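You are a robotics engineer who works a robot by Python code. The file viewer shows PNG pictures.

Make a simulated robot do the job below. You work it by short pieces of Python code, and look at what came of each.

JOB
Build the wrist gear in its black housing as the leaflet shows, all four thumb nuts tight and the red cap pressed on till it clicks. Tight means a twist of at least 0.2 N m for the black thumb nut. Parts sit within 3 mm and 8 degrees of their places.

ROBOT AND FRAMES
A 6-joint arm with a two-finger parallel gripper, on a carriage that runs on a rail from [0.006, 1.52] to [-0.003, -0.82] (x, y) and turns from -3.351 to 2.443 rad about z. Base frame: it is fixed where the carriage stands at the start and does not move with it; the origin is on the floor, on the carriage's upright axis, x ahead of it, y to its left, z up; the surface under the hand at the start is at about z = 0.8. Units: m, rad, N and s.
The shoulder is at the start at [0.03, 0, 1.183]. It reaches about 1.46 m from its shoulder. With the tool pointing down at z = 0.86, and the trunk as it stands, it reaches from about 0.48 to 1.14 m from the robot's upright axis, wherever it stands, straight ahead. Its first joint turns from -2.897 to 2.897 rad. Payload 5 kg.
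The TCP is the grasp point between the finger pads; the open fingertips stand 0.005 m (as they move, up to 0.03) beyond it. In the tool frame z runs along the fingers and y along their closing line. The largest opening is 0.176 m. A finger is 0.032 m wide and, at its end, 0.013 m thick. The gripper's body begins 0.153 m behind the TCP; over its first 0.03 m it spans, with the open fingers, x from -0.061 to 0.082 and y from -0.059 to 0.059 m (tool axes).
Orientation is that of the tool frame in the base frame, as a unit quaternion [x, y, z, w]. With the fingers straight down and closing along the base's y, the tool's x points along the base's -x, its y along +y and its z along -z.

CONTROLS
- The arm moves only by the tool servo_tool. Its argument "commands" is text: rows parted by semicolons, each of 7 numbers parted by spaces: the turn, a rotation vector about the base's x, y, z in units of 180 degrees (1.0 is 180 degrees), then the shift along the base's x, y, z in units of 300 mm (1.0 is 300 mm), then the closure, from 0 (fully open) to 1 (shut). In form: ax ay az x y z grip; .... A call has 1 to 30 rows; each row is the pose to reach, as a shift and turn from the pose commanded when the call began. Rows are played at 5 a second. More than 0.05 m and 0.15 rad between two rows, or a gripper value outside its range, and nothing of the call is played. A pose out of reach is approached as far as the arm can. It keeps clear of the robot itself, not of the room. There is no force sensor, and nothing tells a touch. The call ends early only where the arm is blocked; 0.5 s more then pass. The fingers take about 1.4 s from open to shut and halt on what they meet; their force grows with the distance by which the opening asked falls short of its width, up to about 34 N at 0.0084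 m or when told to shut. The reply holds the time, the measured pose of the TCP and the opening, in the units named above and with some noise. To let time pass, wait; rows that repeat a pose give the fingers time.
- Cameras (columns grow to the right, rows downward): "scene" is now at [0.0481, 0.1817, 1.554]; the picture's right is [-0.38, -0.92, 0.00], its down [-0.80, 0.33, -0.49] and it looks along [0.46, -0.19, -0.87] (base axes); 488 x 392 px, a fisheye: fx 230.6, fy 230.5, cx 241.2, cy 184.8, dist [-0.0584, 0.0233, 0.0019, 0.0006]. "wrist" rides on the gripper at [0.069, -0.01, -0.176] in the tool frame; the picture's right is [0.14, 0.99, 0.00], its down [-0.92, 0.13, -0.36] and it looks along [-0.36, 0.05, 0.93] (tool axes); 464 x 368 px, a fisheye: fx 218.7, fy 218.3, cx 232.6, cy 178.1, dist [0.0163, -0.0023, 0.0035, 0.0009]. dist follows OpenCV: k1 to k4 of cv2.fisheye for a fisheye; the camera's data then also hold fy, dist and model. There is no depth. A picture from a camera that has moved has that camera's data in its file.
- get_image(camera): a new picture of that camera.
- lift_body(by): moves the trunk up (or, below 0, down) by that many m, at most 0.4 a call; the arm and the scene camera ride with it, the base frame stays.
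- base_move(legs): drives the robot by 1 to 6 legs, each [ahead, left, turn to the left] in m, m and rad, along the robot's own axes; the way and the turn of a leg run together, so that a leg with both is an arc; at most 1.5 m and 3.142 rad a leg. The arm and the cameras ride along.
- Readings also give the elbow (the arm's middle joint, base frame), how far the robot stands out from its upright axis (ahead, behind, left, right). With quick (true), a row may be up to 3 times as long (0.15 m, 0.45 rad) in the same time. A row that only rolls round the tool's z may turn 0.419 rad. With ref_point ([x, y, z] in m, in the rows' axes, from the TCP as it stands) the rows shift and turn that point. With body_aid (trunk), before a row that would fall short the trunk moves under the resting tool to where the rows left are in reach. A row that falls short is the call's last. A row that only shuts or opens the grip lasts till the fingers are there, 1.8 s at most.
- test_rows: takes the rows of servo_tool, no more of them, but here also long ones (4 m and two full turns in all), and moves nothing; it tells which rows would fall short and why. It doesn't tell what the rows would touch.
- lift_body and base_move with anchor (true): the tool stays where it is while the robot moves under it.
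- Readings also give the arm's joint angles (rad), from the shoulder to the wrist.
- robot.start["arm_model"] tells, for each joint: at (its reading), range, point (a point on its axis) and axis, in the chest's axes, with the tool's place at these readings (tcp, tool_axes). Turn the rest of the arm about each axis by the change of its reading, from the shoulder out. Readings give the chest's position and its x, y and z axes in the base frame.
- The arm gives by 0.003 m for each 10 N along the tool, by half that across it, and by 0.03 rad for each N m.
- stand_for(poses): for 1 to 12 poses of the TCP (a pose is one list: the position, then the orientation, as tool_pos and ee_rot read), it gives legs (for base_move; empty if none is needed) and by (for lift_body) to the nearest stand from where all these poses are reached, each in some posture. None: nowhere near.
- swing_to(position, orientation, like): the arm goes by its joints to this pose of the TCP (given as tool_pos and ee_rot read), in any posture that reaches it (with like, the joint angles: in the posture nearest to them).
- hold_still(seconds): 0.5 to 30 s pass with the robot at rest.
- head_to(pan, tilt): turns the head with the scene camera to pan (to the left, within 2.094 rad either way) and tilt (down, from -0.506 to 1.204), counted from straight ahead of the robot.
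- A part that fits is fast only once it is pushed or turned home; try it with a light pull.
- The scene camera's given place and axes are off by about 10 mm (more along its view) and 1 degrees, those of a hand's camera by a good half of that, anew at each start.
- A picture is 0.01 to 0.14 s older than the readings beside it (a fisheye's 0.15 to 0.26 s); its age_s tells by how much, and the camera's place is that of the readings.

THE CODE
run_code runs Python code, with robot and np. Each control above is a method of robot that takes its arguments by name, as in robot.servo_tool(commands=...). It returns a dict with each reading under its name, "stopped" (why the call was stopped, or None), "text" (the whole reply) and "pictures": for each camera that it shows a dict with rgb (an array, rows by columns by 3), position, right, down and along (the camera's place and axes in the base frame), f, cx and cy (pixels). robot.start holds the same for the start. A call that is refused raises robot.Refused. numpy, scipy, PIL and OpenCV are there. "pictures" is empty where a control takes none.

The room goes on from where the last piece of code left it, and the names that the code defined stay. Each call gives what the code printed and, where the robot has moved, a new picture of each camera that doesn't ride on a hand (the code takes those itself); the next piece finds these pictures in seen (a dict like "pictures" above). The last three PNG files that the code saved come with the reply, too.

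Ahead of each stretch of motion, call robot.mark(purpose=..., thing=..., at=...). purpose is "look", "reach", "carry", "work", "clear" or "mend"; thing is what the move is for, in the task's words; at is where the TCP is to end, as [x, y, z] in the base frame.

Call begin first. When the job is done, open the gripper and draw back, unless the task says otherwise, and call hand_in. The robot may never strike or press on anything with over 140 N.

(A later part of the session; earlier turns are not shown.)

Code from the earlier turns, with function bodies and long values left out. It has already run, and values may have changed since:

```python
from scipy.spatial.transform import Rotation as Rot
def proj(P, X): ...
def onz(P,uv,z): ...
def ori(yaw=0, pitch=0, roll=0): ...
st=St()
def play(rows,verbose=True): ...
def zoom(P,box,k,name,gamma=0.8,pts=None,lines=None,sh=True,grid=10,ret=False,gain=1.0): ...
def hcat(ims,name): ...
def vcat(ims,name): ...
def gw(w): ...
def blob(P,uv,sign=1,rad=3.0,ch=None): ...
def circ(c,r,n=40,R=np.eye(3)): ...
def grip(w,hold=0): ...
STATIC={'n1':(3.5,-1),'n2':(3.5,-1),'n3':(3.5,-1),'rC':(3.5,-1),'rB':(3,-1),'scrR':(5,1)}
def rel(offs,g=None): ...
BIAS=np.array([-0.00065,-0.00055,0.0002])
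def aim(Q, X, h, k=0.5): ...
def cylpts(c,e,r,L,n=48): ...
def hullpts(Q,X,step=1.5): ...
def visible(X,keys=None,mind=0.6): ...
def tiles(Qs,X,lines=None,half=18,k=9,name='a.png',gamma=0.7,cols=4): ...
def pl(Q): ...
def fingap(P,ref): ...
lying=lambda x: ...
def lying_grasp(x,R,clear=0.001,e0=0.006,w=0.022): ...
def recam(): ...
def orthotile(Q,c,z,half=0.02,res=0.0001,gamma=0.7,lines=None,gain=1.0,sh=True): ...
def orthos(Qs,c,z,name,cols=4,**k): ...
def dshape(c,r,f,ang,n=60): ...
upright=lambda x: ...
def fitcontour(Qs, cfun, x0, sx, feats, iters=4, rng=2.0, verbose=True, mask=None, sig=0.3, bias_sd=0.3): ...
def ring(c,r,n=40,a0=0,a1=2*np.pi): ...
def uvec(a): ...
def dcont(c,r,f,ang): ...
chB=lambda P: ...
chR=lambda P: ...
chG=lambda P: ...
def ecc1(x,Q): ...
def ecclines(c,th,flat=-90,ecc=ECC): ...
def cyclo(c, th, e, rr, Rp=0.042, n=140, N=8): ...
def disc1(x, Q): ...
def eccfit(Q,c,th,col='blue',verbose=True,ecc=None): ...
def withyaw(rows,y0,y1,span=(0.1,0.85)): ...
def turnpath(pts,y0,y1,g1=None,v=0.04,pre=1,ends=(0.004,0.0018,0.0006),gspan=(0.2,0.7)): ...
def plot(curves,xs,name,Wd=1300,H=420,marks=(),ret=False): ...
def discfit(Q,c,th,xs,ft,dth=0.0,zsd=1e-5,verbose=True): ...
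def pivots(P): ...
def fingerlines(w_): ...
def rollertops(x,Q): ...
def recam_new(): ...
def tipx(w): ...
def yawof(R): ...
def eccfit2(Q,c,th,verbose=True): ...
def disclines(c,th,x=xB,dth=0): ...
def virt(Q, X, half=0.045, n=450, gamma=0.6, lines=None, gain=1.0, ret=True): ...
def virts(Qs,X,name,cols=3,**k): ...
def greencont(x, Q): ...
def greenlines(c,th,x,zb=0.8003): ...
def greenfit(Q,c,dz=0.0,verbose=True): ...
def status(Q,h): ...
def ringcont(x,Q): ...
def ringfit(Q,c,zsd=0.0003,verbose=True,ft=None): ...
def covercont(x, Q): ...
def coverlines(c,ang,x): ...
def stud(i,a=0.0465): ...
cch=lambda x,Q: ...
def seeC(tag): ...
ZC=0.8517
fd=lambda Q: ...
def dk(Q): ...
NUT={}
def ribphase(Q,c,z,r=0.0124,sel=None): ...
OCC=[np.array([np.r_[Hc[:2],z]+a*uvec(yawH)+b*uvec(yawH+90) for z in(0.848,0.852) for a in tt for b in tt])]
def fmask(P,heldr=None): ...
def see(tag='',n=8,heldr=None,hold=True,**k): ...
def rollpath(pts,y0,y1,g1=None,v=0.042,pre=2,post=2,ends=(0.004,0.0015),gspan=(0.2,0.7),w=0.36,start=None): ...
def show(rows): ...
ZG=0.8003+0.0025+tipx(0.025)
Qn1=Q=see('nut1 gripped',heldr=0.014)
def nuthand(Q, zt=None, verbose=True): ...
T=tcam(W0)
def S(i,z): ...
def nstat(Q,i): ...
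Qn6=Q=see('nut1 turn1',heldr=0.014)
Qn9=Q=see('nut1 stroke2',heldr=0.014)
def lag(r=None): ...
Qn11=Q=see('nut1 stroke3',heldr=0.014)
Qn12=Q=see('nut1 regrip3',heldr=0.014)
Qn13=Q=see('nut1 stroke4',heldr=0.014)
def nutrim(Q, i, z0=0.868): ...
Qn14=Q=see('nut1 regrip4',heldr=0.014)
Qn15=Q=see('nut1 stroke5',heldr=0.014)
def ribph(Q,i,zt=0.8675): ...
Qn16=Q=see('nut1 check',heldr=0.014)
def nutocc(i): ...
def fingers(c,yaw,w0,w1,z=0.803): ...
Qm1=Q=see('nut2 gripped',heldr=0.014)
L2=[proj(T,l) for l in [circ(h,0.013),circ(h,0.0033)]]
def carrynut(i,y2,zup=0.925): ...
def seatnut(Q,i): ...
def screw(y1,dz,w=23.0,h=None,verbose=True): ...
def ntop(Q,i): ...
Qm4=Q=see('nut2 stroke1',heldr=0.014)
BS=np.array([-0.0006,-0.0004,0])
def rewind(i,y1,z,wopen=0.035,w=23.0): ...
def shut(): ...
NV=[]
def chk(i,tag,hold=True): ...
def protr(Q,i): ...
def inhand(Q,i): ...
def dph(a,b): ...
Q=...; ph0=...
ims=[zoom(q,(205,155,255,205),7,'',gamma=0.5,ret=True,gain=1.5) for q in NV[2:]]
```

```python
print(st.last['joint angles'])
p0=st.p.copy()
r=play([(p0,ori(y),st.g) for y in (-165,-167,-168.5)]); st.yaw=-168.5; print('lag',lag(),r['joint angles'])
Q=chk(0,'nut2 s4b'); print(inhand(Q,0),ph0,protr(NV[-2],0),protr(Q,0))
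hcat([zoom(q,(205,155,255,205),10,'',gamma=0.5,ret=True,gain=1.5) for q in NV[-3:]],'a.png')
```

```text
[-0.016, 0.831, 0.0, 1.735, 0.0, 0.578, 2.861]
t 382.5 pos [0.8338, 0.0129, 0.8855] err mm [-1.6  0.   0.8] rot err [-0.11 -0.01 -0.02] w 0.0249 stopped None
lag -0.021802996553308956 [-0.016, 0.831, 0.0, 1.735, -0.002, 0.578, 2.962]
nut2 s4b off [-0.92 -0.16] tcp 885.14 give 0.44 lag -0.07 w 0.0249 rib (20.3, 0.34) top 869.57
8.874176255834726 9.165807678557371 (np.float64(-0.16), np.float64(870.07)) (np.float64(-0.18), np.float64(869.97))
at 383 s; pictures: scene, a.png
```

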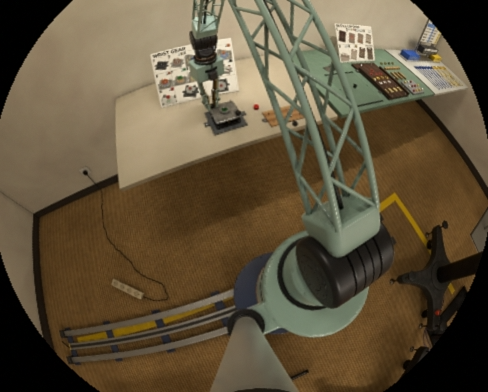

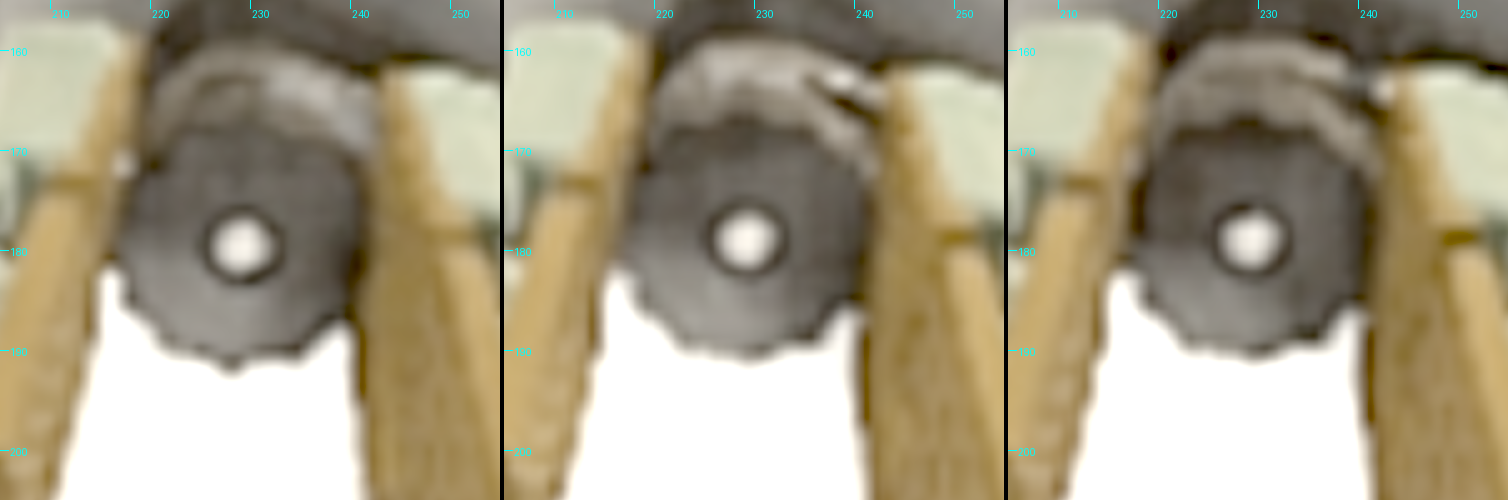

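```python
n0=len(NV)
rewind(0,146.5,0.8853); shut(); Q=chk(0,'nut2 s5 start'); ph0=inhand(Q,0); w0=Q['meas'][2]
for y in (66.5,26.5,-13.5,-53.5,-93.5,-133.5,-168):
    r=screw(y,-0.0001,w=16); print('lag',round(lag(),2)); Q=chk(0,'y%d'%y); d=dph(inhand(Q,0),ph0); print('slip',round(d,1))
    if abs(d)>5 or abs(Q['meas'][2]-w0)>0.0009 or r['stopped']: break
ims=[zoom(q,(205,155,255,205),7,'',gamma=0.5,ret=True,gain=1.5) for q in NV[n0:]]
vcat([hcat(ims[i:i+4],None) for i in range(0,len(ims),4)],'a.png')
```

```text
t 388.6 pos [0.8352, 0.0122, 0.8854] err mm [-0.2 -0.7  0.1] rot err [-0.22  0.07  0.15] w 0.0254 stopped None
nut2 s5 start off [ 0.17 -0.23] tcp 885.83 give 0.53 lag 0.15 w 0.0254 rib (19.5, 0.25) top 869.42
t 390.7 pos [0.835, 0.0121, 0.8852] err mm [-0.4 -0.8  0. ] rot err [-0.06  0.1  -0.33] w 0.0254 stopped None
lag -0.33
y66 off [-0.26 -0.23] tcp 885.66 give 0.46 lag -0.2 w 0.0254 rib (0.5, 0.52) top 869.69
slip 1.4
t 392.3 pos [0.8349, 0.0122, 0.8851] err mm [-0.5 -0.7  0. ] rot err [-0.16  0.2   0.1 ] w 0.0254 stopped None
lag 0.1
y26 off [-0.36  0.09] tcp 885.28 give 0.18 lag 0.06 w 0.0254 rib (20.3, 0.55) top 869.57
slip 0.9
t 393.9 pos [0.8341, 0.0131, 0.8857] err mm [-1.3  0.2  0.7] rot err [-0.1   0.13  0.64] w 0.0254 stopped None
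lag 0.64
y-13 off [-0.32  0.24] tcp 885.41 give 0.41 lag 0.42 w 0.0254 rib (13.4, 0.42) top 869.08
slip 3.6
t 395.5 pos [0.8346, 0.0128, 0.8857] err mm [-0.8 -0.1  0.8] rot err [-0.05  0.15  0.27] w 0.0269 stopped None
lag 0.27
y-53 off [ 0.42 -0.07] tcp 885.24 give 0.34 lag 0.23 w 0.0269 rib (27.6, 0.46) top 869.87
slip -2.0
at 396 s; pictures: scene, a.png
```

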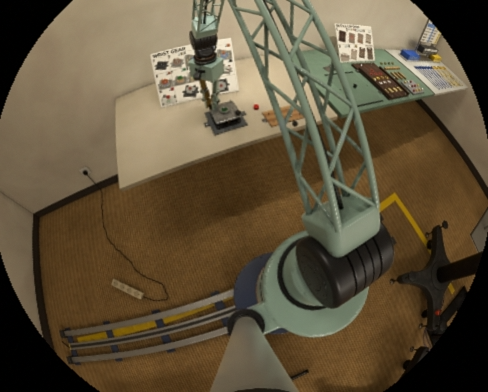

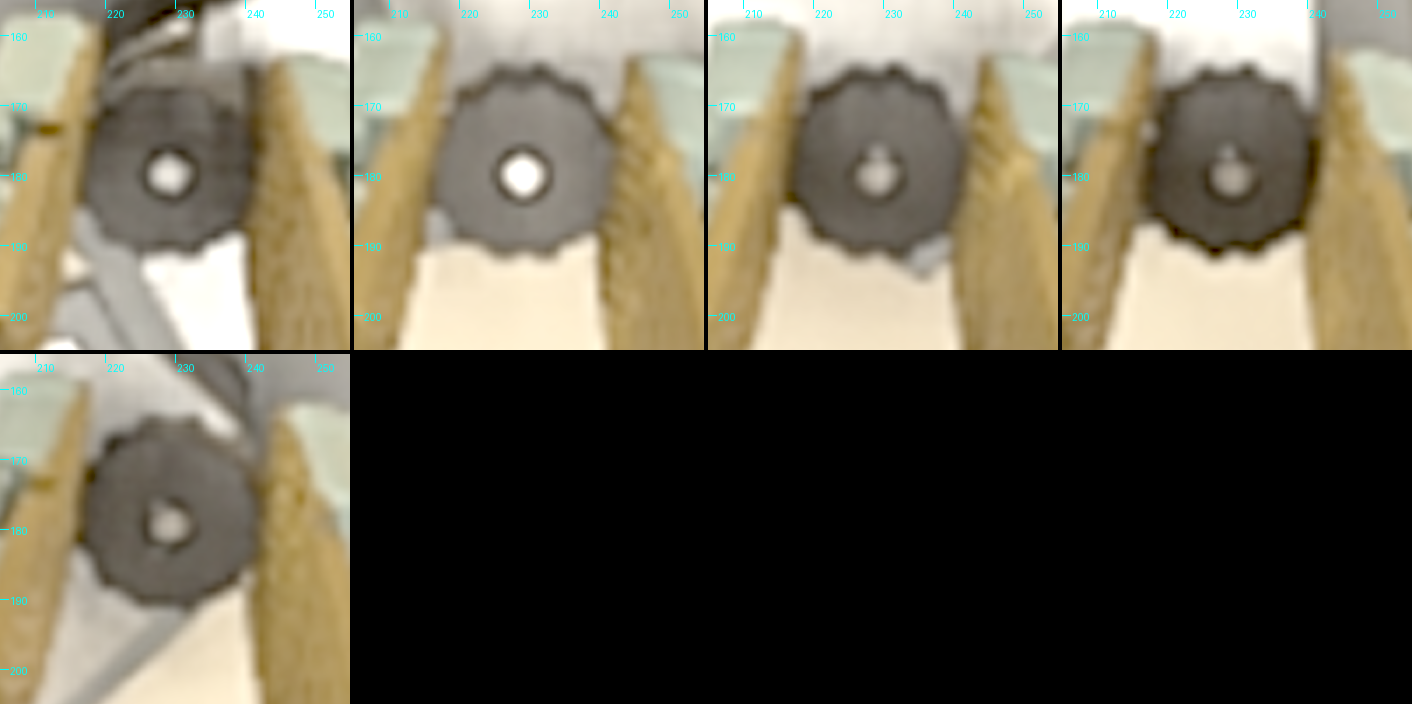

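```python
OCC.append(nutocc(0))
def tonut(nm,y1,zup=0.92):
    STATIC.pop(nm,None)
    pg=np.r_[NUT[nm][:2],ZG]-BIAS
    robot.mark(purpose='clear',thing='black thumb nut',at=list(map(float,st.p+[0,0,0.035])))
    play([(st.p.copy(),st.R,gw(0.038))]*2,False)
    rows=rollpath([np.r_[st.p[:2],0.932],np.r_[pg[:2],zup],pg],st.yaw,y1,gw(0.038),pre=1,post=2,w=0.147)
    show(rows)
    robot.mark(purpose='reach',thing='black thumb nut',at=list(map(float,pg)))
    play(rows); st.yaw=y1
    Q=see(nm+' open',heldr=0.014); x=NUT[nm]
    print(np.round((np.r_[x[:2],0.8003]-Q['tp'])@Q['tR']*1e3,2)); nuthand(Q,Q['tp'][2]-0.8163)
    zoom(Q,(0,0,464,368),2.5,'a.png',lines=[proj(Q,l) for l in [circ(np.r_[x[:2],0.8163],0.013),circ(np.r_[x[:2],0.8163],0.0033)]],grid=0)
    return Q
Qo0=tonut('n3',0.0)
```

```text
[0.8354 0.0129 0.9061] -53.5 38.0
[0.8306 0.005  0.9292] -51.1 38.0
[ 0.8145 -0.021   0.9308] -46.2 38.0
[ 0.7964 -0.0503  0.9297] -41.3 38.0
[ 0.7768 -0.082   0.9285] -36.5 38.0
[ 0.7562 -0.1154  0.9273] -31.6 38.0
[ 0.7349 -0.1499  0.9261] -26.8 38.0
[ 0.7134 -0.1846  0.9248] -21.9 38.0
[ 0.6922 -0.2191  0.9236] -17.0 38.0
[ 0.6715 -0.2525  0.9223] -12.2 38.0
[ 0.6519 -0.2842  0.9212] -7.3 38.0
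[ 0.6348 -0.312   0.9136] -2.4 38.0
[ 0.6316 -0.3171  0.8842] 0.0 38.0
[ 0.6316 -0.3171  0.8577] 0.0 38.0
[ 0.6316 -0.3171  0.8365] 0.0 38.0
[ 0.6316 -0.3171  0.834 ] 0.0 38.0
[ 0.6316 -0.3171  0.8325] 0.0 38.0
t 400.4 pos [0.6309, -0.3176, 0.8322] err mm [-0.7 -0.5 -0.3] rot err [-0.11  0.23  0.  ] w 0.0378 stopped None
loc v121 true-cmd [0.18 0.47 0.24] [-0.23  0.1  -0.02] true-read [0.81 1.   0.3 ] sd [0.56 0.63 0.61] edges 60 0.05 pts 0 
[ 0.77 -0.9  32.4 ]
hole uv [228.17 178.5 ] tool mm [ 1.39 -1.23 16.4 ]
at 401 s; pictures: scene, a.png
```

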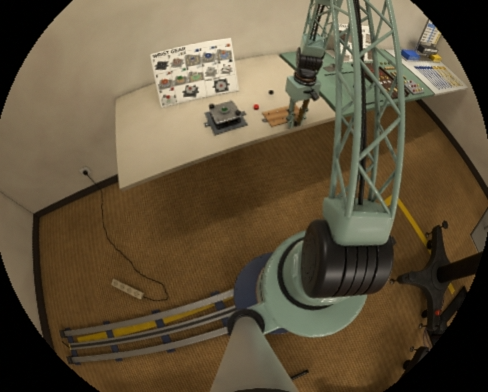

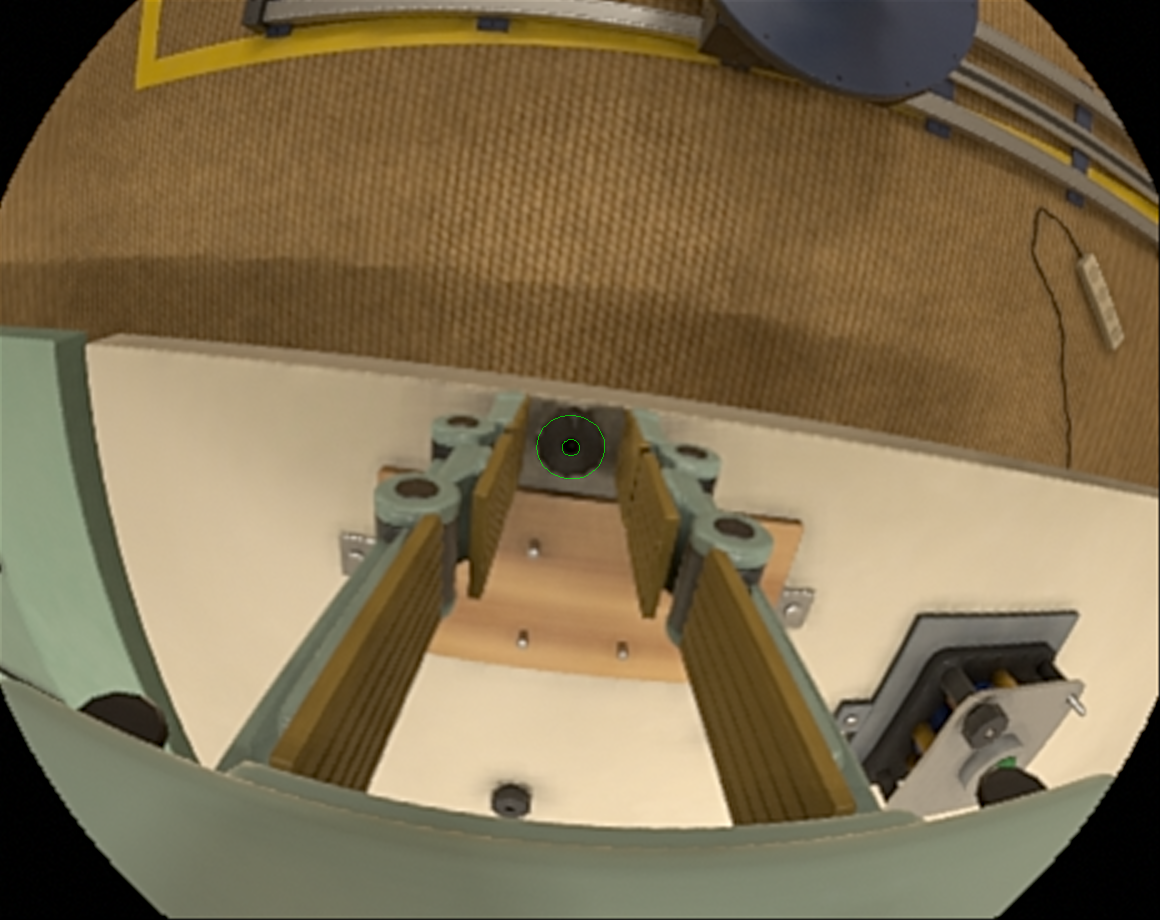

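```python
grip(0.014,1)
Qo1=Q=see('nut3 gripped',heldr=0.014)
zt=(Q['tp'][2]-0.8163); print('zt',zt,Q['meas'][2])
h=nuthand(Q,0.0163)
L3=[proj(T,l) for l in [circ(h,0.013),circ(h,0.0033)]]
hcat([zoom(Q,(205,155,255,205),10,'',lines=L3,gamma=0.5,ret=True,gain=1.8),zoom(Qm1,(205,155,255,205),10,'',lines=L2,gamma=0.5,ret=True,gain=1.5)],'a.png')
```

```text
t 401.9 pos [0.6309, -0.3176, 0.8325] err mm [-0.7 -0.5  0. ] rot err [-0.23  0.11  0.  ] w 0.0254 stopped None
loc v122 true-cmd [0.19 0.67 0.37] [-0.24  0.1  -0.02] true-read [0.93 1.2  0.33] sd [0.47 0.45 0.58] edges 61 0.05 pts 0 
zt 0.016527270712176967 0.0254
hole uv [229.37 179.28] tool mm [8.00e-01 1.00e-02 1.63e+01]
at 402 s; pictures: scene, a.png
```

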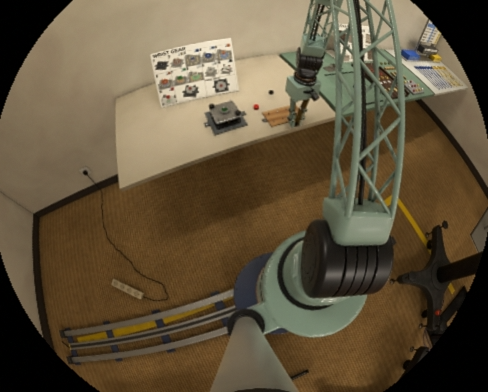

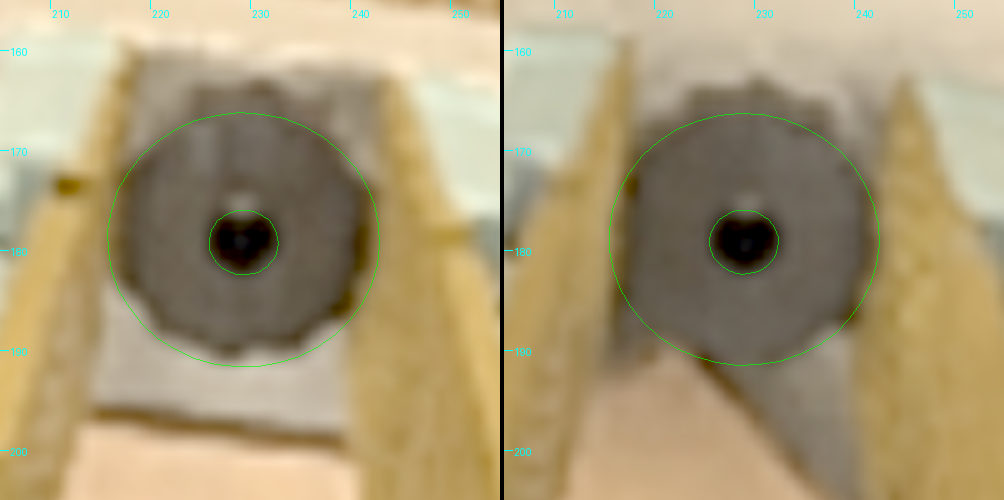

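```python
hN=np.array([0.0009,0.0,0.0323])
carrynut(1,165,zup=0.918)
Qo2=Q=see('nut3 over stud',heldr=0.014); nstat(Q,1); print(st.last['joint angles'])
zoom(Q,(0,0,464,368),2.2,'a.png',lines=[proj(Q,circ(S(i,0.869),0.003)) for i in range(4)],grid=0)
hcat([zoom(Q,(205,155,255,205),10,'',lines=L3,gamma=0.5,ret=True,gain=1.8),zoom(Qo1,(205,155,255,205),10,'',lines=L3,gamma=0.5,ret=True,gain=1.8)],'b.png')
```

```text
0 [ 0.49  0.8   0.    2.04  0.    0.31 -0.49]  
24 [-0.02  0.72  0.    1.96  0.    0.46 -2.86]  
t 407.7 pos [0.7425, 0.0133, 0.906] err mm [ 1.5 -0.2  1.2] rot err [0.01 0.11 0.18] w 0.0246 stopped None
loc v123 true-cmd [ 0.16 -0.06  0.54] [0.02 0.22 0.06] true-read [-1.32  0.15 -0.46] sd [0.27 0.21 0.36] edges 140 0.08 pts 1 0.42
off [0.42 0.28] bottom above cover mm 21.33 give 0.54 read give 1.0 yaw lag 0.06 w 0.0246
[-0.019, 0.723, 0.0, 1.962, 0.0, 0.457, -2.864]
at 408 s; pictures: scene, a.png, b.png
```

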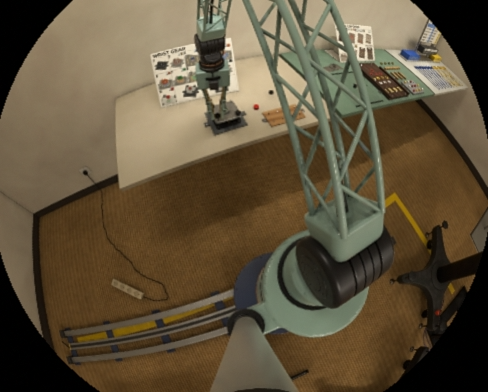

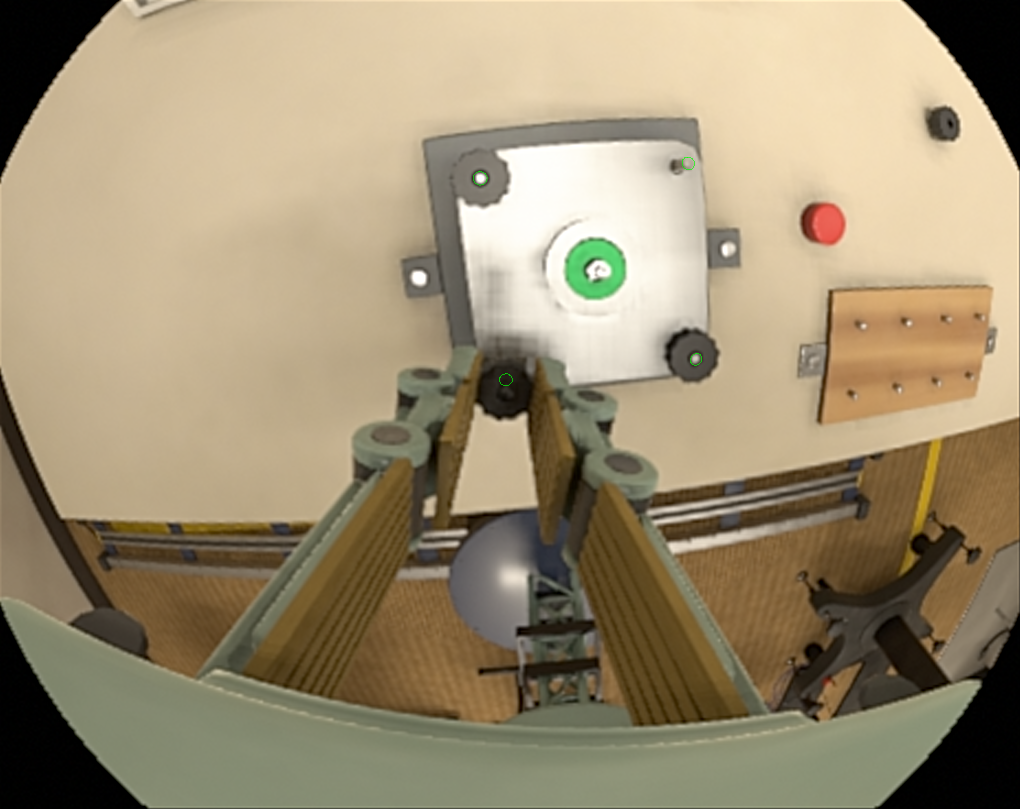

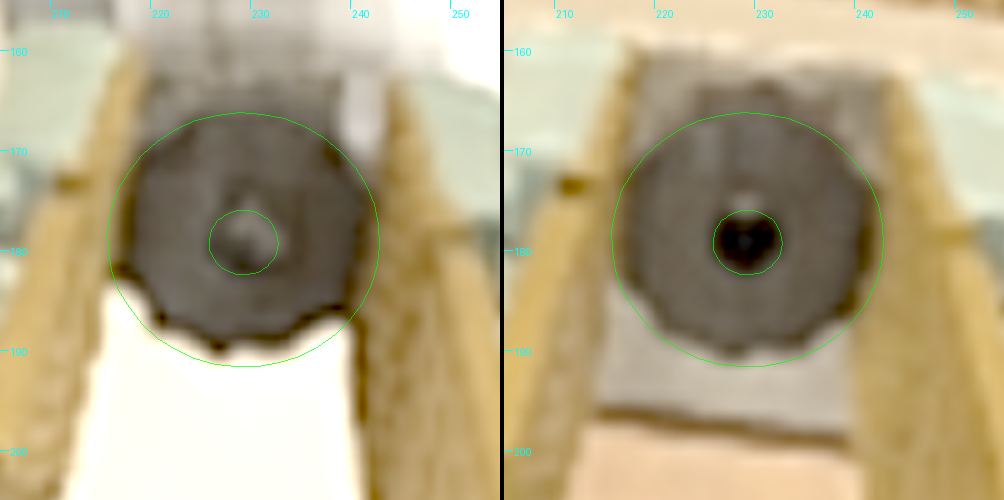

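```python
def seatnut(Q,i):
    d=aim(Q,S(i,0.87),hN,0.6); d[2]=0; print('trim',np.round(d*1e3,2))
    r=rel([d+[0,0,-0.0015],d+[0,0,-0.0035],d+[0,0,-0.006],d+[0,0,-0.009]])
    if r['tool_pos'][2]-st.p[2]>0.0022: print('SNAG'); return False
    z=ZC+0.0035+hN[2]-st.p[2]
    rel([[0,0,z*0.45],[0,0,z*0.75],[0,0,z*0.92],[0,0,z]]); return True
n0=len(NV)
if seatnut(Qo2,1):
    Q=chk(1,'nut3 on thread'); nstat(Q,1)
    if abs((Q['tp']+Q['tR']@hN)[2]-ZC-0.0052)<0.0012:
        robot.mark(purpose='work',thing='black thumb nut',at=list(map(float,st.p-[0,0,0.003])))
        screw(-150,-0.0007,h=hN)
        Q=chk(1,'nut3 s1'); nstat(Q,1)
hcat([zoom(q,(205,155,255,205),10,'',gamma=0.5,ret=True,gain=1.5) for q in NV[n0:]],'b.png')
```

```text
trim [-0.1  -0.08  0.  ]
t 409.3 pos [0.7404, 0.0128, 0.8963] err mm [-0.5 -0.6  0.5] rot err [0.01 0.11 0.07] w 0.0246 stopped None
t 410.3 pos [0.7412, 0.0143, 0.8897] err mm [0.3 0.9 2.2] rot err [-0.01 -0.11  0.07] w 0.0246 stopped None
nut3 on thread off [-0.5   0.19] tcp 889.78 give 2.28 lag 0.06 w 0.0246 rib (12.5, 0.38) top 871.99
off [ 0.34 -0.07] bottom above cover mm 5.78 give 2.28 read give 2.2 yaw lag 0.06 w 0.0246
t 415.0 pos [0.7406, 0.0125, 0.889] err mm [-0.4 -0.3  2.2] rot err [-0.03  0.11  0.02] w 0.0246 stopped None
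nut3 s1 off [-0.53 -0.58] tcp 888.69 give 1.89 lag -0.04 w 0.0246 rib (24.9, 0.29) top 872.4
off [ 0.25 -0.18] bottom above cover mm 4.69 give 1.89 read give 2.2 yaw lag -0.04 w 0.0246
at 415 s; pictures: scene, b.png
```

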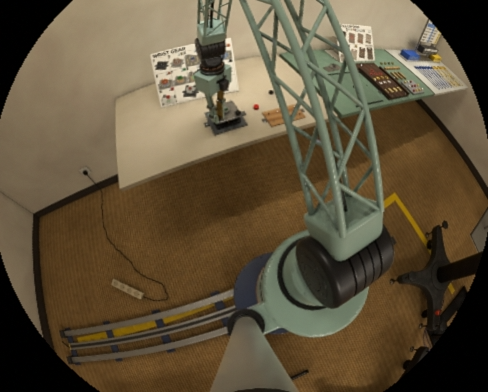

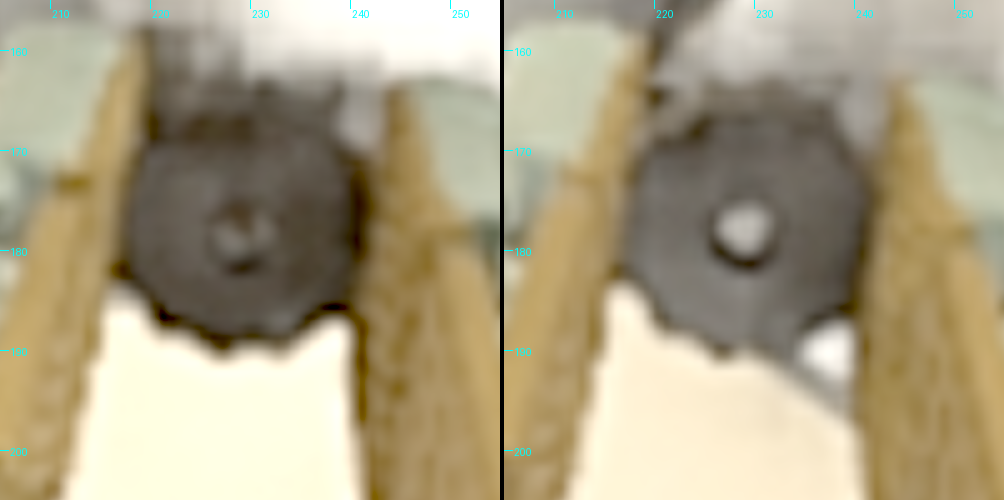

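```python
n0=len(NV)
for k,z in enumerate((0.8868,0.8862,0.8856)):
    rewind(1,165,z); shut(); screw(-150,-0.00085); chk(1,'nut3 s%d'%(k+2))
def tighten(i,y0,done,z=0.8853):
    rewind(i,y0,z); w0=shut(); tot=done
    for t in (1455,1480,1500,1520,1545,1570):
        y=y0-(t-done)
        if y<-166: break
        r=screw(y,-0.0005 if t==1455 else 0,w=23 if t==1455 else 10); print('total',t,'lag',round(lag(),2)); Q=chk(i,'y%d'%y); print('inhand',round(inhand(Q,i),1))
        if Q['meas'][2]>0.0261 and Q['meas'][2]-w0>0.0007 or r['stopped']: break
tighten(1,165,1260)
ims=[zoom(q,(205,155,255,205),7,'',gamma=0.5,ret=True,gain=1.5) for q in NV[n0:]]
vcat([hcat(ims[i:i+4],None) for i in range(0,len(ims),4)],'a.png')
```

```text
t 420.8 pos [0.7412, 0.014, 0.8873] err mm [-0.9  0.6  0.5] rot err [-0.13 -0.1   0.07] w 0.0249 stopped None
t 425.0 pos [0.7414, 0.0136, 0.8855] err mm [-0.7  0.2 -0.5] rot err [-0.11 -0.03  0.02] w 0.0249 stopped None
nut3 s2 off [ 0.05 -0.25] tcp 886.04 give 0.09 lag -0.02 w 0.0249 rib (12.7, 0.31) top 871.82
t 431.3 pos [0.7413, 0.0137, 0.886] err mm [-0.8  0.3 -0.2] rot err [-0.21  0.14  0.18] w 0.0247 stopped None
t 435.4 pos [0.7413, 0.0134, 0.8851] err mm [-0.8  0.  -0.2] rot err [-0.28  0.16 -0.2 ] w 0.0247 stopped None
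nut3 s3 off [-0.08 -0.29] tcp 885.36 give 0.01 lag -0.14 w 0.0247 rib (25.4, 0.55) top 870.64
t 441.9 pos [0.7414, 0.0137, 0.8852] err mm [-0.7  0.3 -0.4] rot err [-0.11  0.01  0.18] w 0.0247 stopped None
t 446.0 pos [0.74, 0.0127, 0.8842] err mm [-2.1 -0.7 -0.6] rot err [-0.22 -0.06 -0.09] w 0.0247 stopped None
nut3 s4 off [-0.02 -0.23] tcp 884.45 give -0.3 lag -0.05 w 0.0247 rib (13.7, 0.44) top 869.77
t 452.2 pos [0.7401, 0.0137, 0.8857] err mm [-2.   0.3  0.4] rot err [-0.08  0.24  0.05] w 0.025 stopped None
t 455.0 pos [0.7404, 0.0135, 0.8852] err mm [-1.7  0.1  0.4] rot err [ 0.03  0.11 -0.02] w 0.025 stopped None
total 1455 lag -0.02
y-30 off [0.36 0.04] tcp 884.9 give 0.1 lag -0.05 w 0.025 rib (27.7, 0.47) top 869.43
inhand 27.8
t 456.6 pos [0.7402, 0.0135, 0.8852] err mm [-1.9  0.1  0.4] rot err [0.15 0.05 0.84] w 0.025 stopped None
total 1480 lag 0.84
y-55 off [ 0.23 -0.02] tcp 884.66 give -0.14 lag 0.7 w 0.025 rib (3.4, 0.55) top 869.08
inhand 27.7
t 458.4 pos [0.7402, 0.0137, 0.8852] err mm [-1.9  0.3  0.4] rot err [-0.02  0.16  0.69] w 0.0258 stopped None
total 1500 lag 0.69
y-75 off [0.27 0.06] tcp 885.17 give 0.37 lag 0.48 w 0.0258 rib (20.1, 0.47) top 869.72
inhand 4.6
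t 460.3 pos [0.7403, 0.0136, 0.8856] err mm [-1.8  0.2  0.8] rot err [0.17 0.15 0.38] w 0.0267 stopped None
total 1520 lag 0.38
y-95 off [ 0.45 -0.29] tcp 884.96 give 0.16 lag 0.33 w 0.0267 rib (20.6, 0.43) top 869.42
inhand 25.3
at 461 s; pictures: scene, a.png
```

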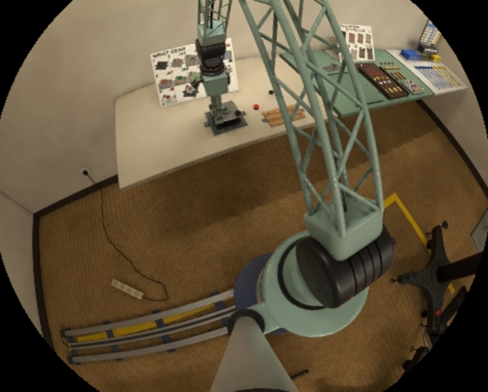

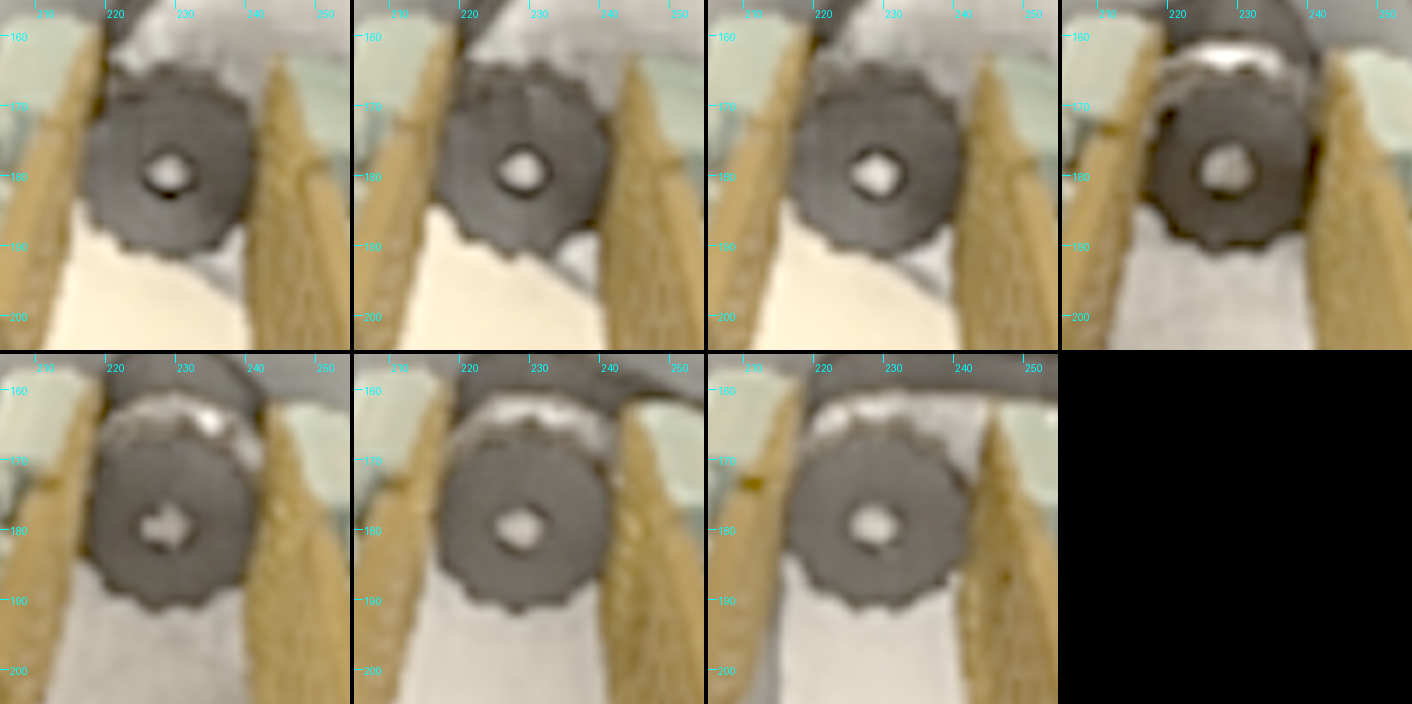

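```python
OCC.append(nutocc(1))
Qp0=tonut('n4',46.5)
```

```text
[0.7421 0.0134 0.8987] -95.0 38.0
[0.7422 0.0131 0.9153] -90.8 38.0
[0.7463 0.0034 0.9298] -82.5 38.0
[ 0.7543 -0.0159  0.931 ] -74.2 38.0
[ 0.7631 -0.0369  0.9302] -65.9 38.0
[ 0.7725 -0.0594  0.9294] -57.5 38.0
[ 0.7824 -0.0831  0.9286] -49.2 38.0
[ 0.7927 -0.1076  0.9277] -40.9 38.0
[ 0.8032 -0.1328  0.9268] -32.6 38.0
[ 0.8139 -0.1584  0.9259] -24.2 38.0
[ 0.8246 -0.1841  0.925 ] -15.9 38.0
[ 0.8353 -0.2097  0.924 ] -7.6 38.0
[ 0.8458 -0.2349  0.9231] 0.7 38.0
[ 0.8561 -0.2594  0.9223] 9.0 38.0
[ 0.866  -0.2831  0.9214] 17.4 38.0
[ 0.8754 -0.3055  0.9202] 25.7 38.0
[ 0.8819 -0.3213  0.9068] 34.0 38.0
[ 0.8827 -0.323   0.8859] 42.3 38.0
[ 0.8827 -0.323   0.867 ] 46.5 38.0
[ 0.8827 -0.323   0.8504] 46.5 38.0
[ 0.8827 -0.323   0.8365] 46.5 38.0
[ 0.8827 -0.323   0.834 ] 46.5 38.0
[ 0.8827 -0.323   0.8325] 46.5 38.0
t 466.5 pos [0.8821, -0.3237, 0.8336] err mm [-0.6 -0.7  1.1] rot err [ 0.15 -0.06  0.02] w 0.0377 stopped None
loc v133 true-cmd [-0.43  0.29  0.52] [ 0.27 -0.15  0.01] true-read [ 0.06  0.95 -0.51] sd [0.12 0.25 0.43] edges 118 0.05 pts 0 
[ 0.93 -0.46 32.68]
hole uv [228.46 178.34] tool mm [ 1.49 -0.96 16.69]
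at 467 s; pictures: scene, a.png
```

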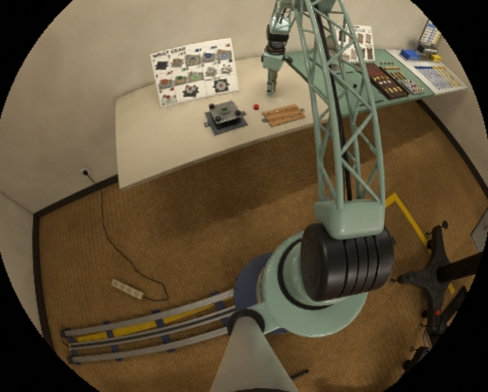

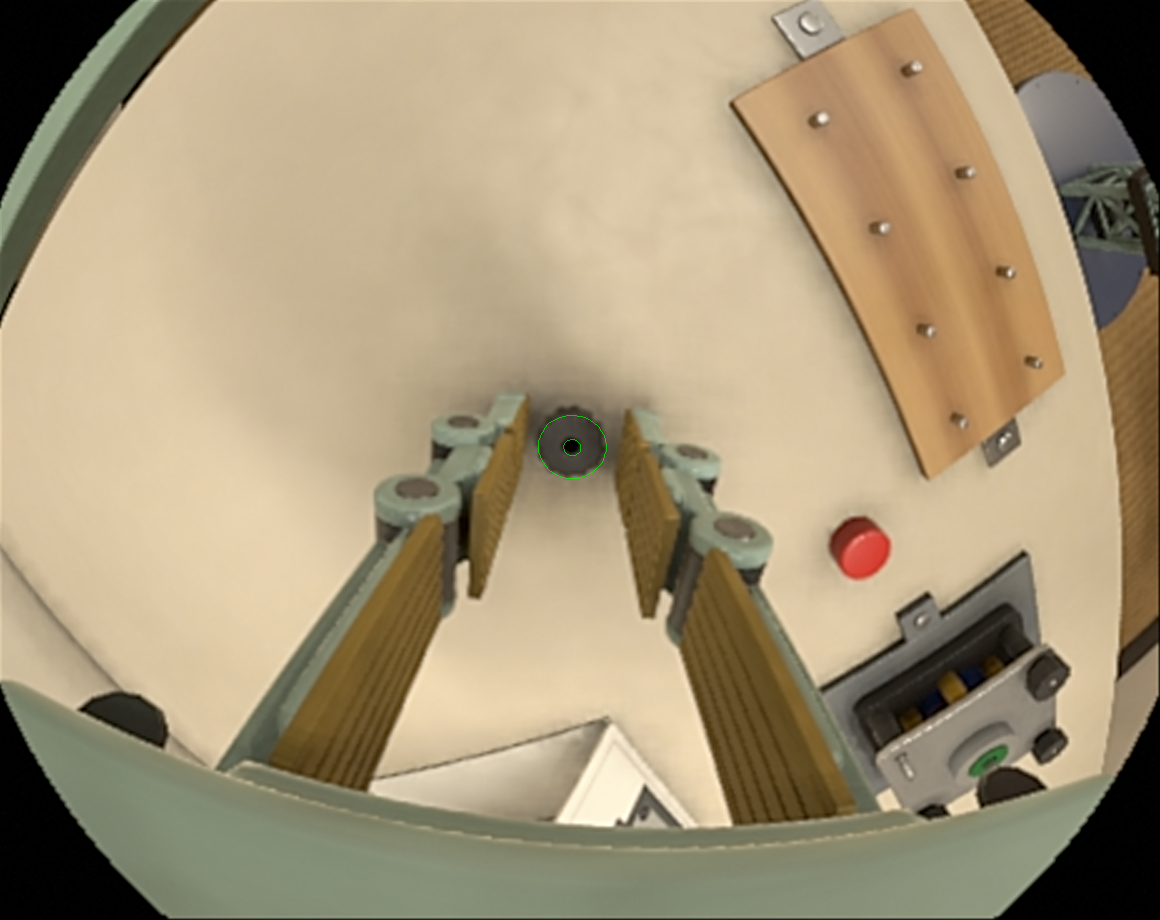

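```python
grip(0.014,1)
Qp1=Q=see('nut4 gripped',heldr=0.014)
zt=(Q['tp'][2]-0.8163); print('zt',zt,Q['meas'][2])
h=nuthand(Q,0.0168)
L4=[proj(T,l) for l in [circ(h,0.013),circ(h,0.0033)]]
hcat([zoom(Q,(205,155,255,205),10,'',lines=L4,gamma=0.5,ret=True,gain=1.5),zoom(Qo1,(205,155,255,205),10,'',lines=L3,gamma=0.5,ret=True,gain=1.8)],'a.png')
```

```text
t 468.0 pos [0.8821, -0.3237, 0.8335] err mm [-0.6 -0.7  1. ] rot err [ 0.2  -0.17  0.02] w 0.0263 stopped None
loc v134 true-cmd [-0.34  0.26  0.53] [ 0.28 -0.14  0.01] true-read [ 0.24  0.92 -0.51] sd [0.12 0.25 0.41] edges 121 0.06 pts 0 
zt 0.016691572494855533 0.0263
hole uv [229.57 178.13] tool mm [ 1.8   0.06 16.8 ]
at 469 s; pictures: scene, a.png
```

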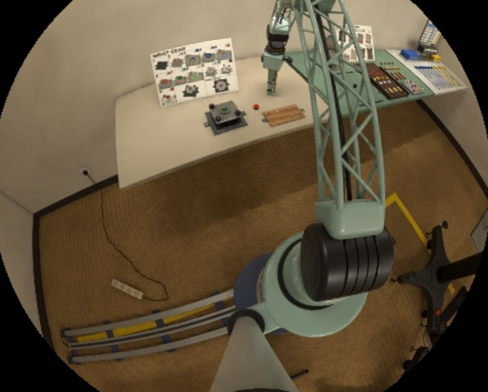

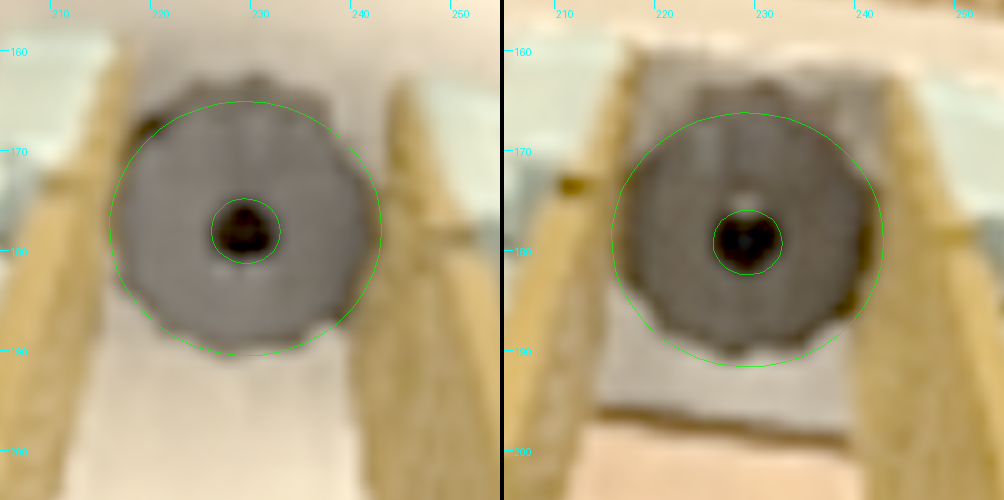

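```python
hN=np.array([0.0015,0.0,0.0327])
carrynut(3,161,zup=0.917)
Qp2=Q=see('nut4 over stud',heldr=0.014); nstat(Q,3); print(st.last['joint angles'])
zoom(Q,(0,0,464,368),2.2,'a.png',lines=[proj(Q,circ(S(i,0.869),0.003)) for i in range(4)],grid=0)
hcat([zoom(Q,(205,155,255,205),10,'',lines=L4,gamma=0.5,ret=True,gain=1.8),zoom(Qp1,(205,155,255,205),10,'',lines=L4,gamma=0.5,ret=True,gain=1.5)],'b.png')
```

```text
0 [ 0.36  1.    0.    1.43  0.    0.71 -1.17]  
18 [ 0.1   0.81  0.    1.72  0.    0.61 -2.91]  
t 472.8 pos [0.8321, -0.0804, 0.9058] err mm [-1.2 -0.4  0.6] rot err [-0.08  0.25 -0.  ] w 0.0263 stopped None
loc v135 true-cmd [-1.11 -0.49  1.23] [0.01 0.28 0.07] true-read [ 0.11 -0.03  0.63] sd [0.15 0.13 0.13] edges 126 0.1 pts 11 0.09
off [-0.88 -0.15] bottom above cover mm 22.02 give 1.23 read give 0.6 yaw lag 0.07 w 0.0263
[0.099, 0.808, 0.0, 1.723, -0.002, 0.613, -2.908]
at 473 s; pictures: scene, a.png, b.png
```

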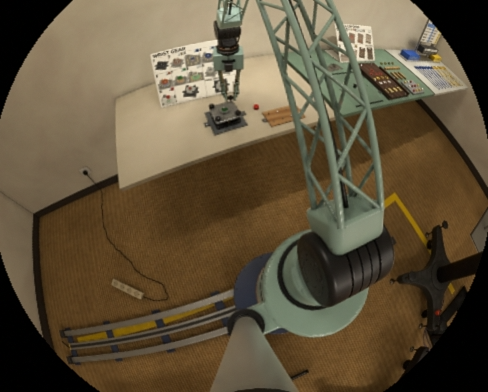

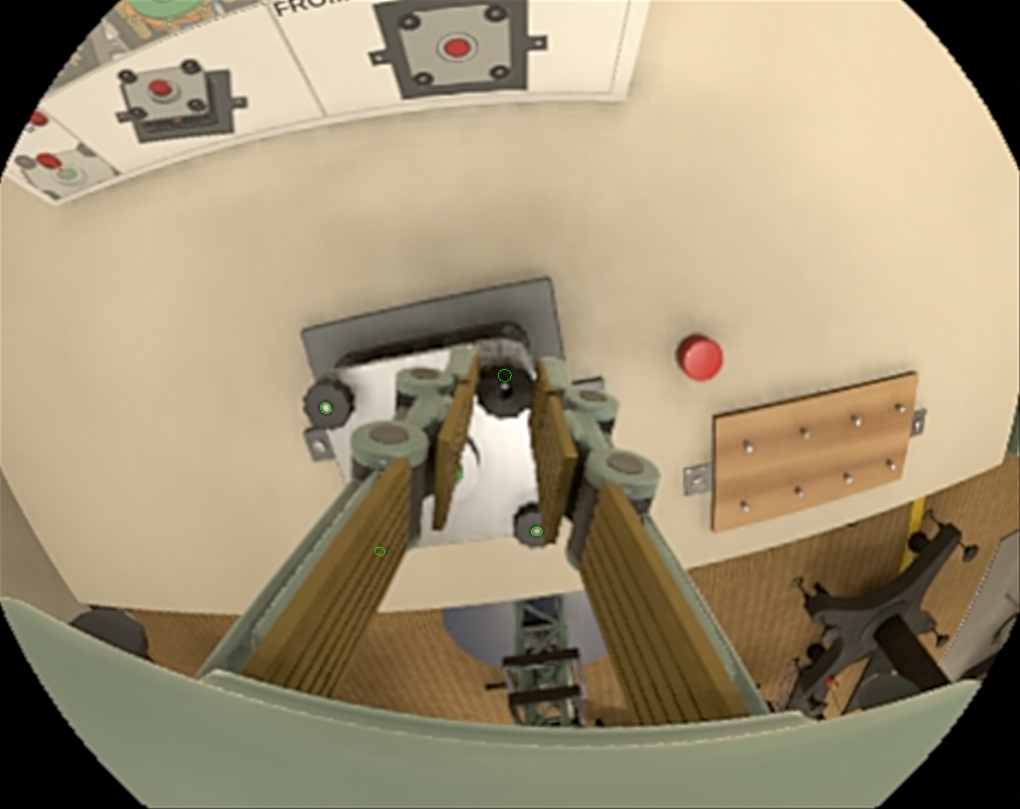

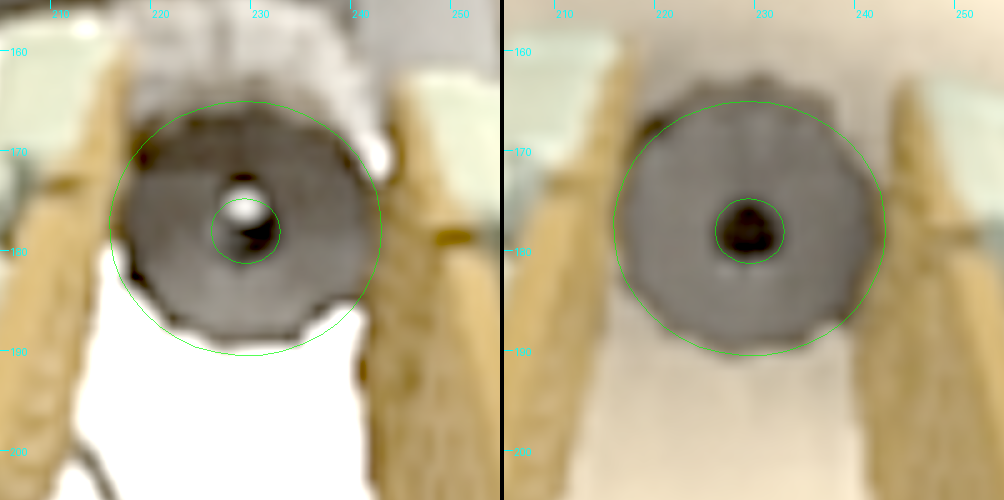

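```python
n0=len(NV)
if seatnut(Qp2,3):
    Q=chk(3,'nut4 on thread'); nstat(Q,3); print(inhand(Q,3))
    if abs((Q['tp']+Q['tR']@hN)[2]-ZC-0.0055)<0.0012:
        robot.mark(purpose='work',thing='black thumb nut',at=list(map(float,st.p-[0,0,0.003])))
        try: screw(-169,-0.0007,h=hN)
        except robot.Refused as e: print(e)
        Q=chk(3,'nut4 s1'); nstat(Q,3); print(inhand(Q,3))
hcat([zoom(q,(205,155,255,205),10,'',gamma=0.5,ret=True,gain=1.5) for q in NV[n0:]],'b.png')
```

```text
trim [0.7  0.17 0.  ]
t 474.3 pos [0.8334, -0.0805, 0.896] err mm [-0.6 -0.6 -0.2] rot err [-0.08  0.25 -0.  ] w 0.0263 stopped None
t 475.3 pos [0.8336, -0.0797, 0.8914] err mm [-0.4  0.2  3.5] rot err [-0.09  0.13 -0.  ] w 0.0263 stopped None
nut4 on thread off [-1.03  0.3 ] tcp 890.36 give 2.46 lag 0.04 w 0.0263 rib (12.2, 0.29) top 873.34
off [ 0.24 -0.16] bottom above cover mm 5.95 give 2.46 read give 3.5 yaw lag 0.04 w 0.0263
1.1615386053320549
t 480.1 pos [0.8331, -0.0804, 0.8883] err mm [-0.9  0.2  1.1] rot err [0.23 0.02 0.02] w 0.0259 stopped None
nut4 s1 off [-1.25 -0.33] tcp 889.02 give 1.82 lag 0.05 w 0.0259 rib (13.9, 0.47) top 872.16
off [ 0.15 -0.1 ] bottom above cover mm 4.61 give 1.82 read give 1.1 yaw lag 0.05 w 0.0259
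2.847103111003321
at 481 s; pictures: scene, b.png
```

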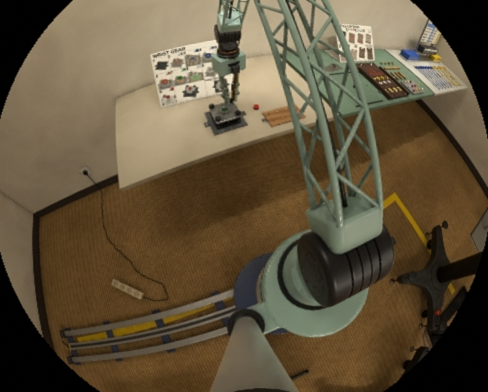

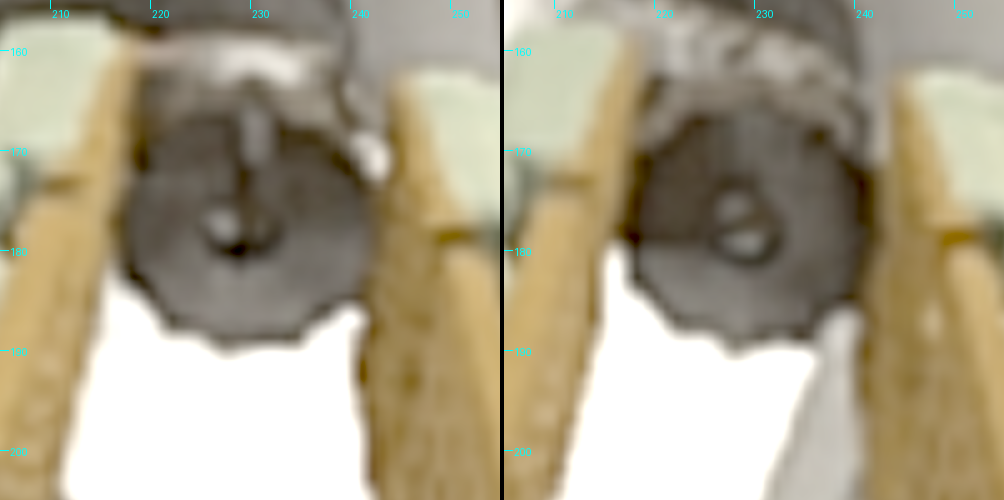

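```python
n0=len(NV)
for k,(y,z) in enumerate(((137,0.8868),(146,0.8862),(146,0.8856))):
    rewind(3,y,z); shut(); screw(-169,-0.00085); Q=chk(3,'nut4 s%d'%(k+2)); print(inhand(Q,3))
def tighten(i,y0,done,z=0.8853):
    rewind(i,y0,z); w0=shut(); tot=done
    for t in (1455,1480,1515,1540,1565):
        y=y0-(t-done)
        if y<-166: break
        r=screw(y,-0.0005 if t==1455 else 0,w=23 if t==1455 else 12); print('total',t,'lag',round(lag(),2)); Q=chk(i,'y%d'%y); print('inhand',round(inhand(Q,i),1))
        if Q['meas'][2]>0.0261 and Q['meas'][2]-w0>0.0007 or r['stopped']: break
tighten(3,146,1266)
ims=[zoom(q,(205,155,255,205),7,'',gamma=0.5,ret=True,gain=1.5) for q in NV[n0:]]
vcat([hcat(ims[i:i+4],None) for i in range(0,len(ims),4)],'a.png')
```

```text
t 485.7 pos [0.8331, -0.0806, 0.8873] err mm [-1.9 -0.1  0.5] rot err [-0.11  0.04 -0.18] w 0.0251 stopped None
t 489.8 pos [0.8334, -0.0804, 0.8855] err mm [-1.6  0.1 -0.5] rot err [-0.22 -0.14 -0.22] w 0.0251 stopped None
nut4 s2 off [-0.37 -0.14] tcp 886.58 give 0.63 lag 0.04 w 0.0251 rib (7.9, 0.46) top 870.82
26.859149836895057
t 495.9 pos [0.8337, -0.0802, 0.8852] err mm [-1.3  0.3 -1. ] rot err [0.03 0.11 0.17] w 0.0247 stopped None
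t 500.0 pos [0.8342, -0.0806, 0.8847] err mm [-0.8 -0.1 -0.6] rot err [-0.13  0.1   0.02] w 0.0247 stopped None
nut4 s3 off [-0.36 -0.14] tcp 885.27 give -0.08 lag 0.17 w 0.0247 rib (24.8, 0.41) top 870.02
13.633260983754667
t 506.2 pos [0.8335, -0.0808, 0.8863] err mm [-1.5 -0.3  0.7] rot err [0.03 0.11 0.17] w 0.0249 stopped None
t 510.3 pos [0.8356, -0.0811, 0.8842] err mm [ 0.6 -0.6 -0.6] rot err [ 0.22  0.14 -0.22] w 0.0249 stopped None
nut4 s4 off [-0.26 -0.17] tcp 885.26 give 0.51 lag -0.05 w 0.0249 rib (6.4, 0.48) top 869.48
25.454068642457628
t 516.6 pos [0.8357, -0.0809, 0.8844] err mm [ 0.7 -0.4 -0.9] rot err [-0.08  0.14 -0.08] w 0.0248 stopped None
t 519.3 pos [0.836, -0.0811, 0.8839] err mm [ 1.  -0.6 -0.9] rot err [-0.11  0.04  0.18] w 0.0248 stopped None
total 1455 lag 0.18
y-43 off [0.39 0.03] tcp 884.99 give 0.19 lag 0.11 w 0.0248 rib (27.3, 0.33) top 870.46
inhand 10.2
t 521.0 pos [0.8359, -0.0811, 0.8839] err mm [ 0.9 -0.6 -0.9] rot err [-0.19  0.13  0.84] w 0.0253 stopped None
total 1480 lag 0.84
y-68 off [0.26 0.05] tcp 884.8 give 0.0 lag 0.72 w 0.0253 rib (1.1, 0.22) top 869.41
inhand 8.4
t 522.6 pos [0.8358, -0.0809, 0.8837] err mm [ 0.8 -0.4 -1.1] rot err [0.  0.  0.5] w 0.027 stopped None
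total 1515 lag 0.5
y-103 off [0.15 0.1 ] tcp 884.54 give -0.26 lag 0.44 w 0.027 rib (20.4, 0.45) top 869.07
inhand 3.0
at 523 s; pictures: scene, a.png
```

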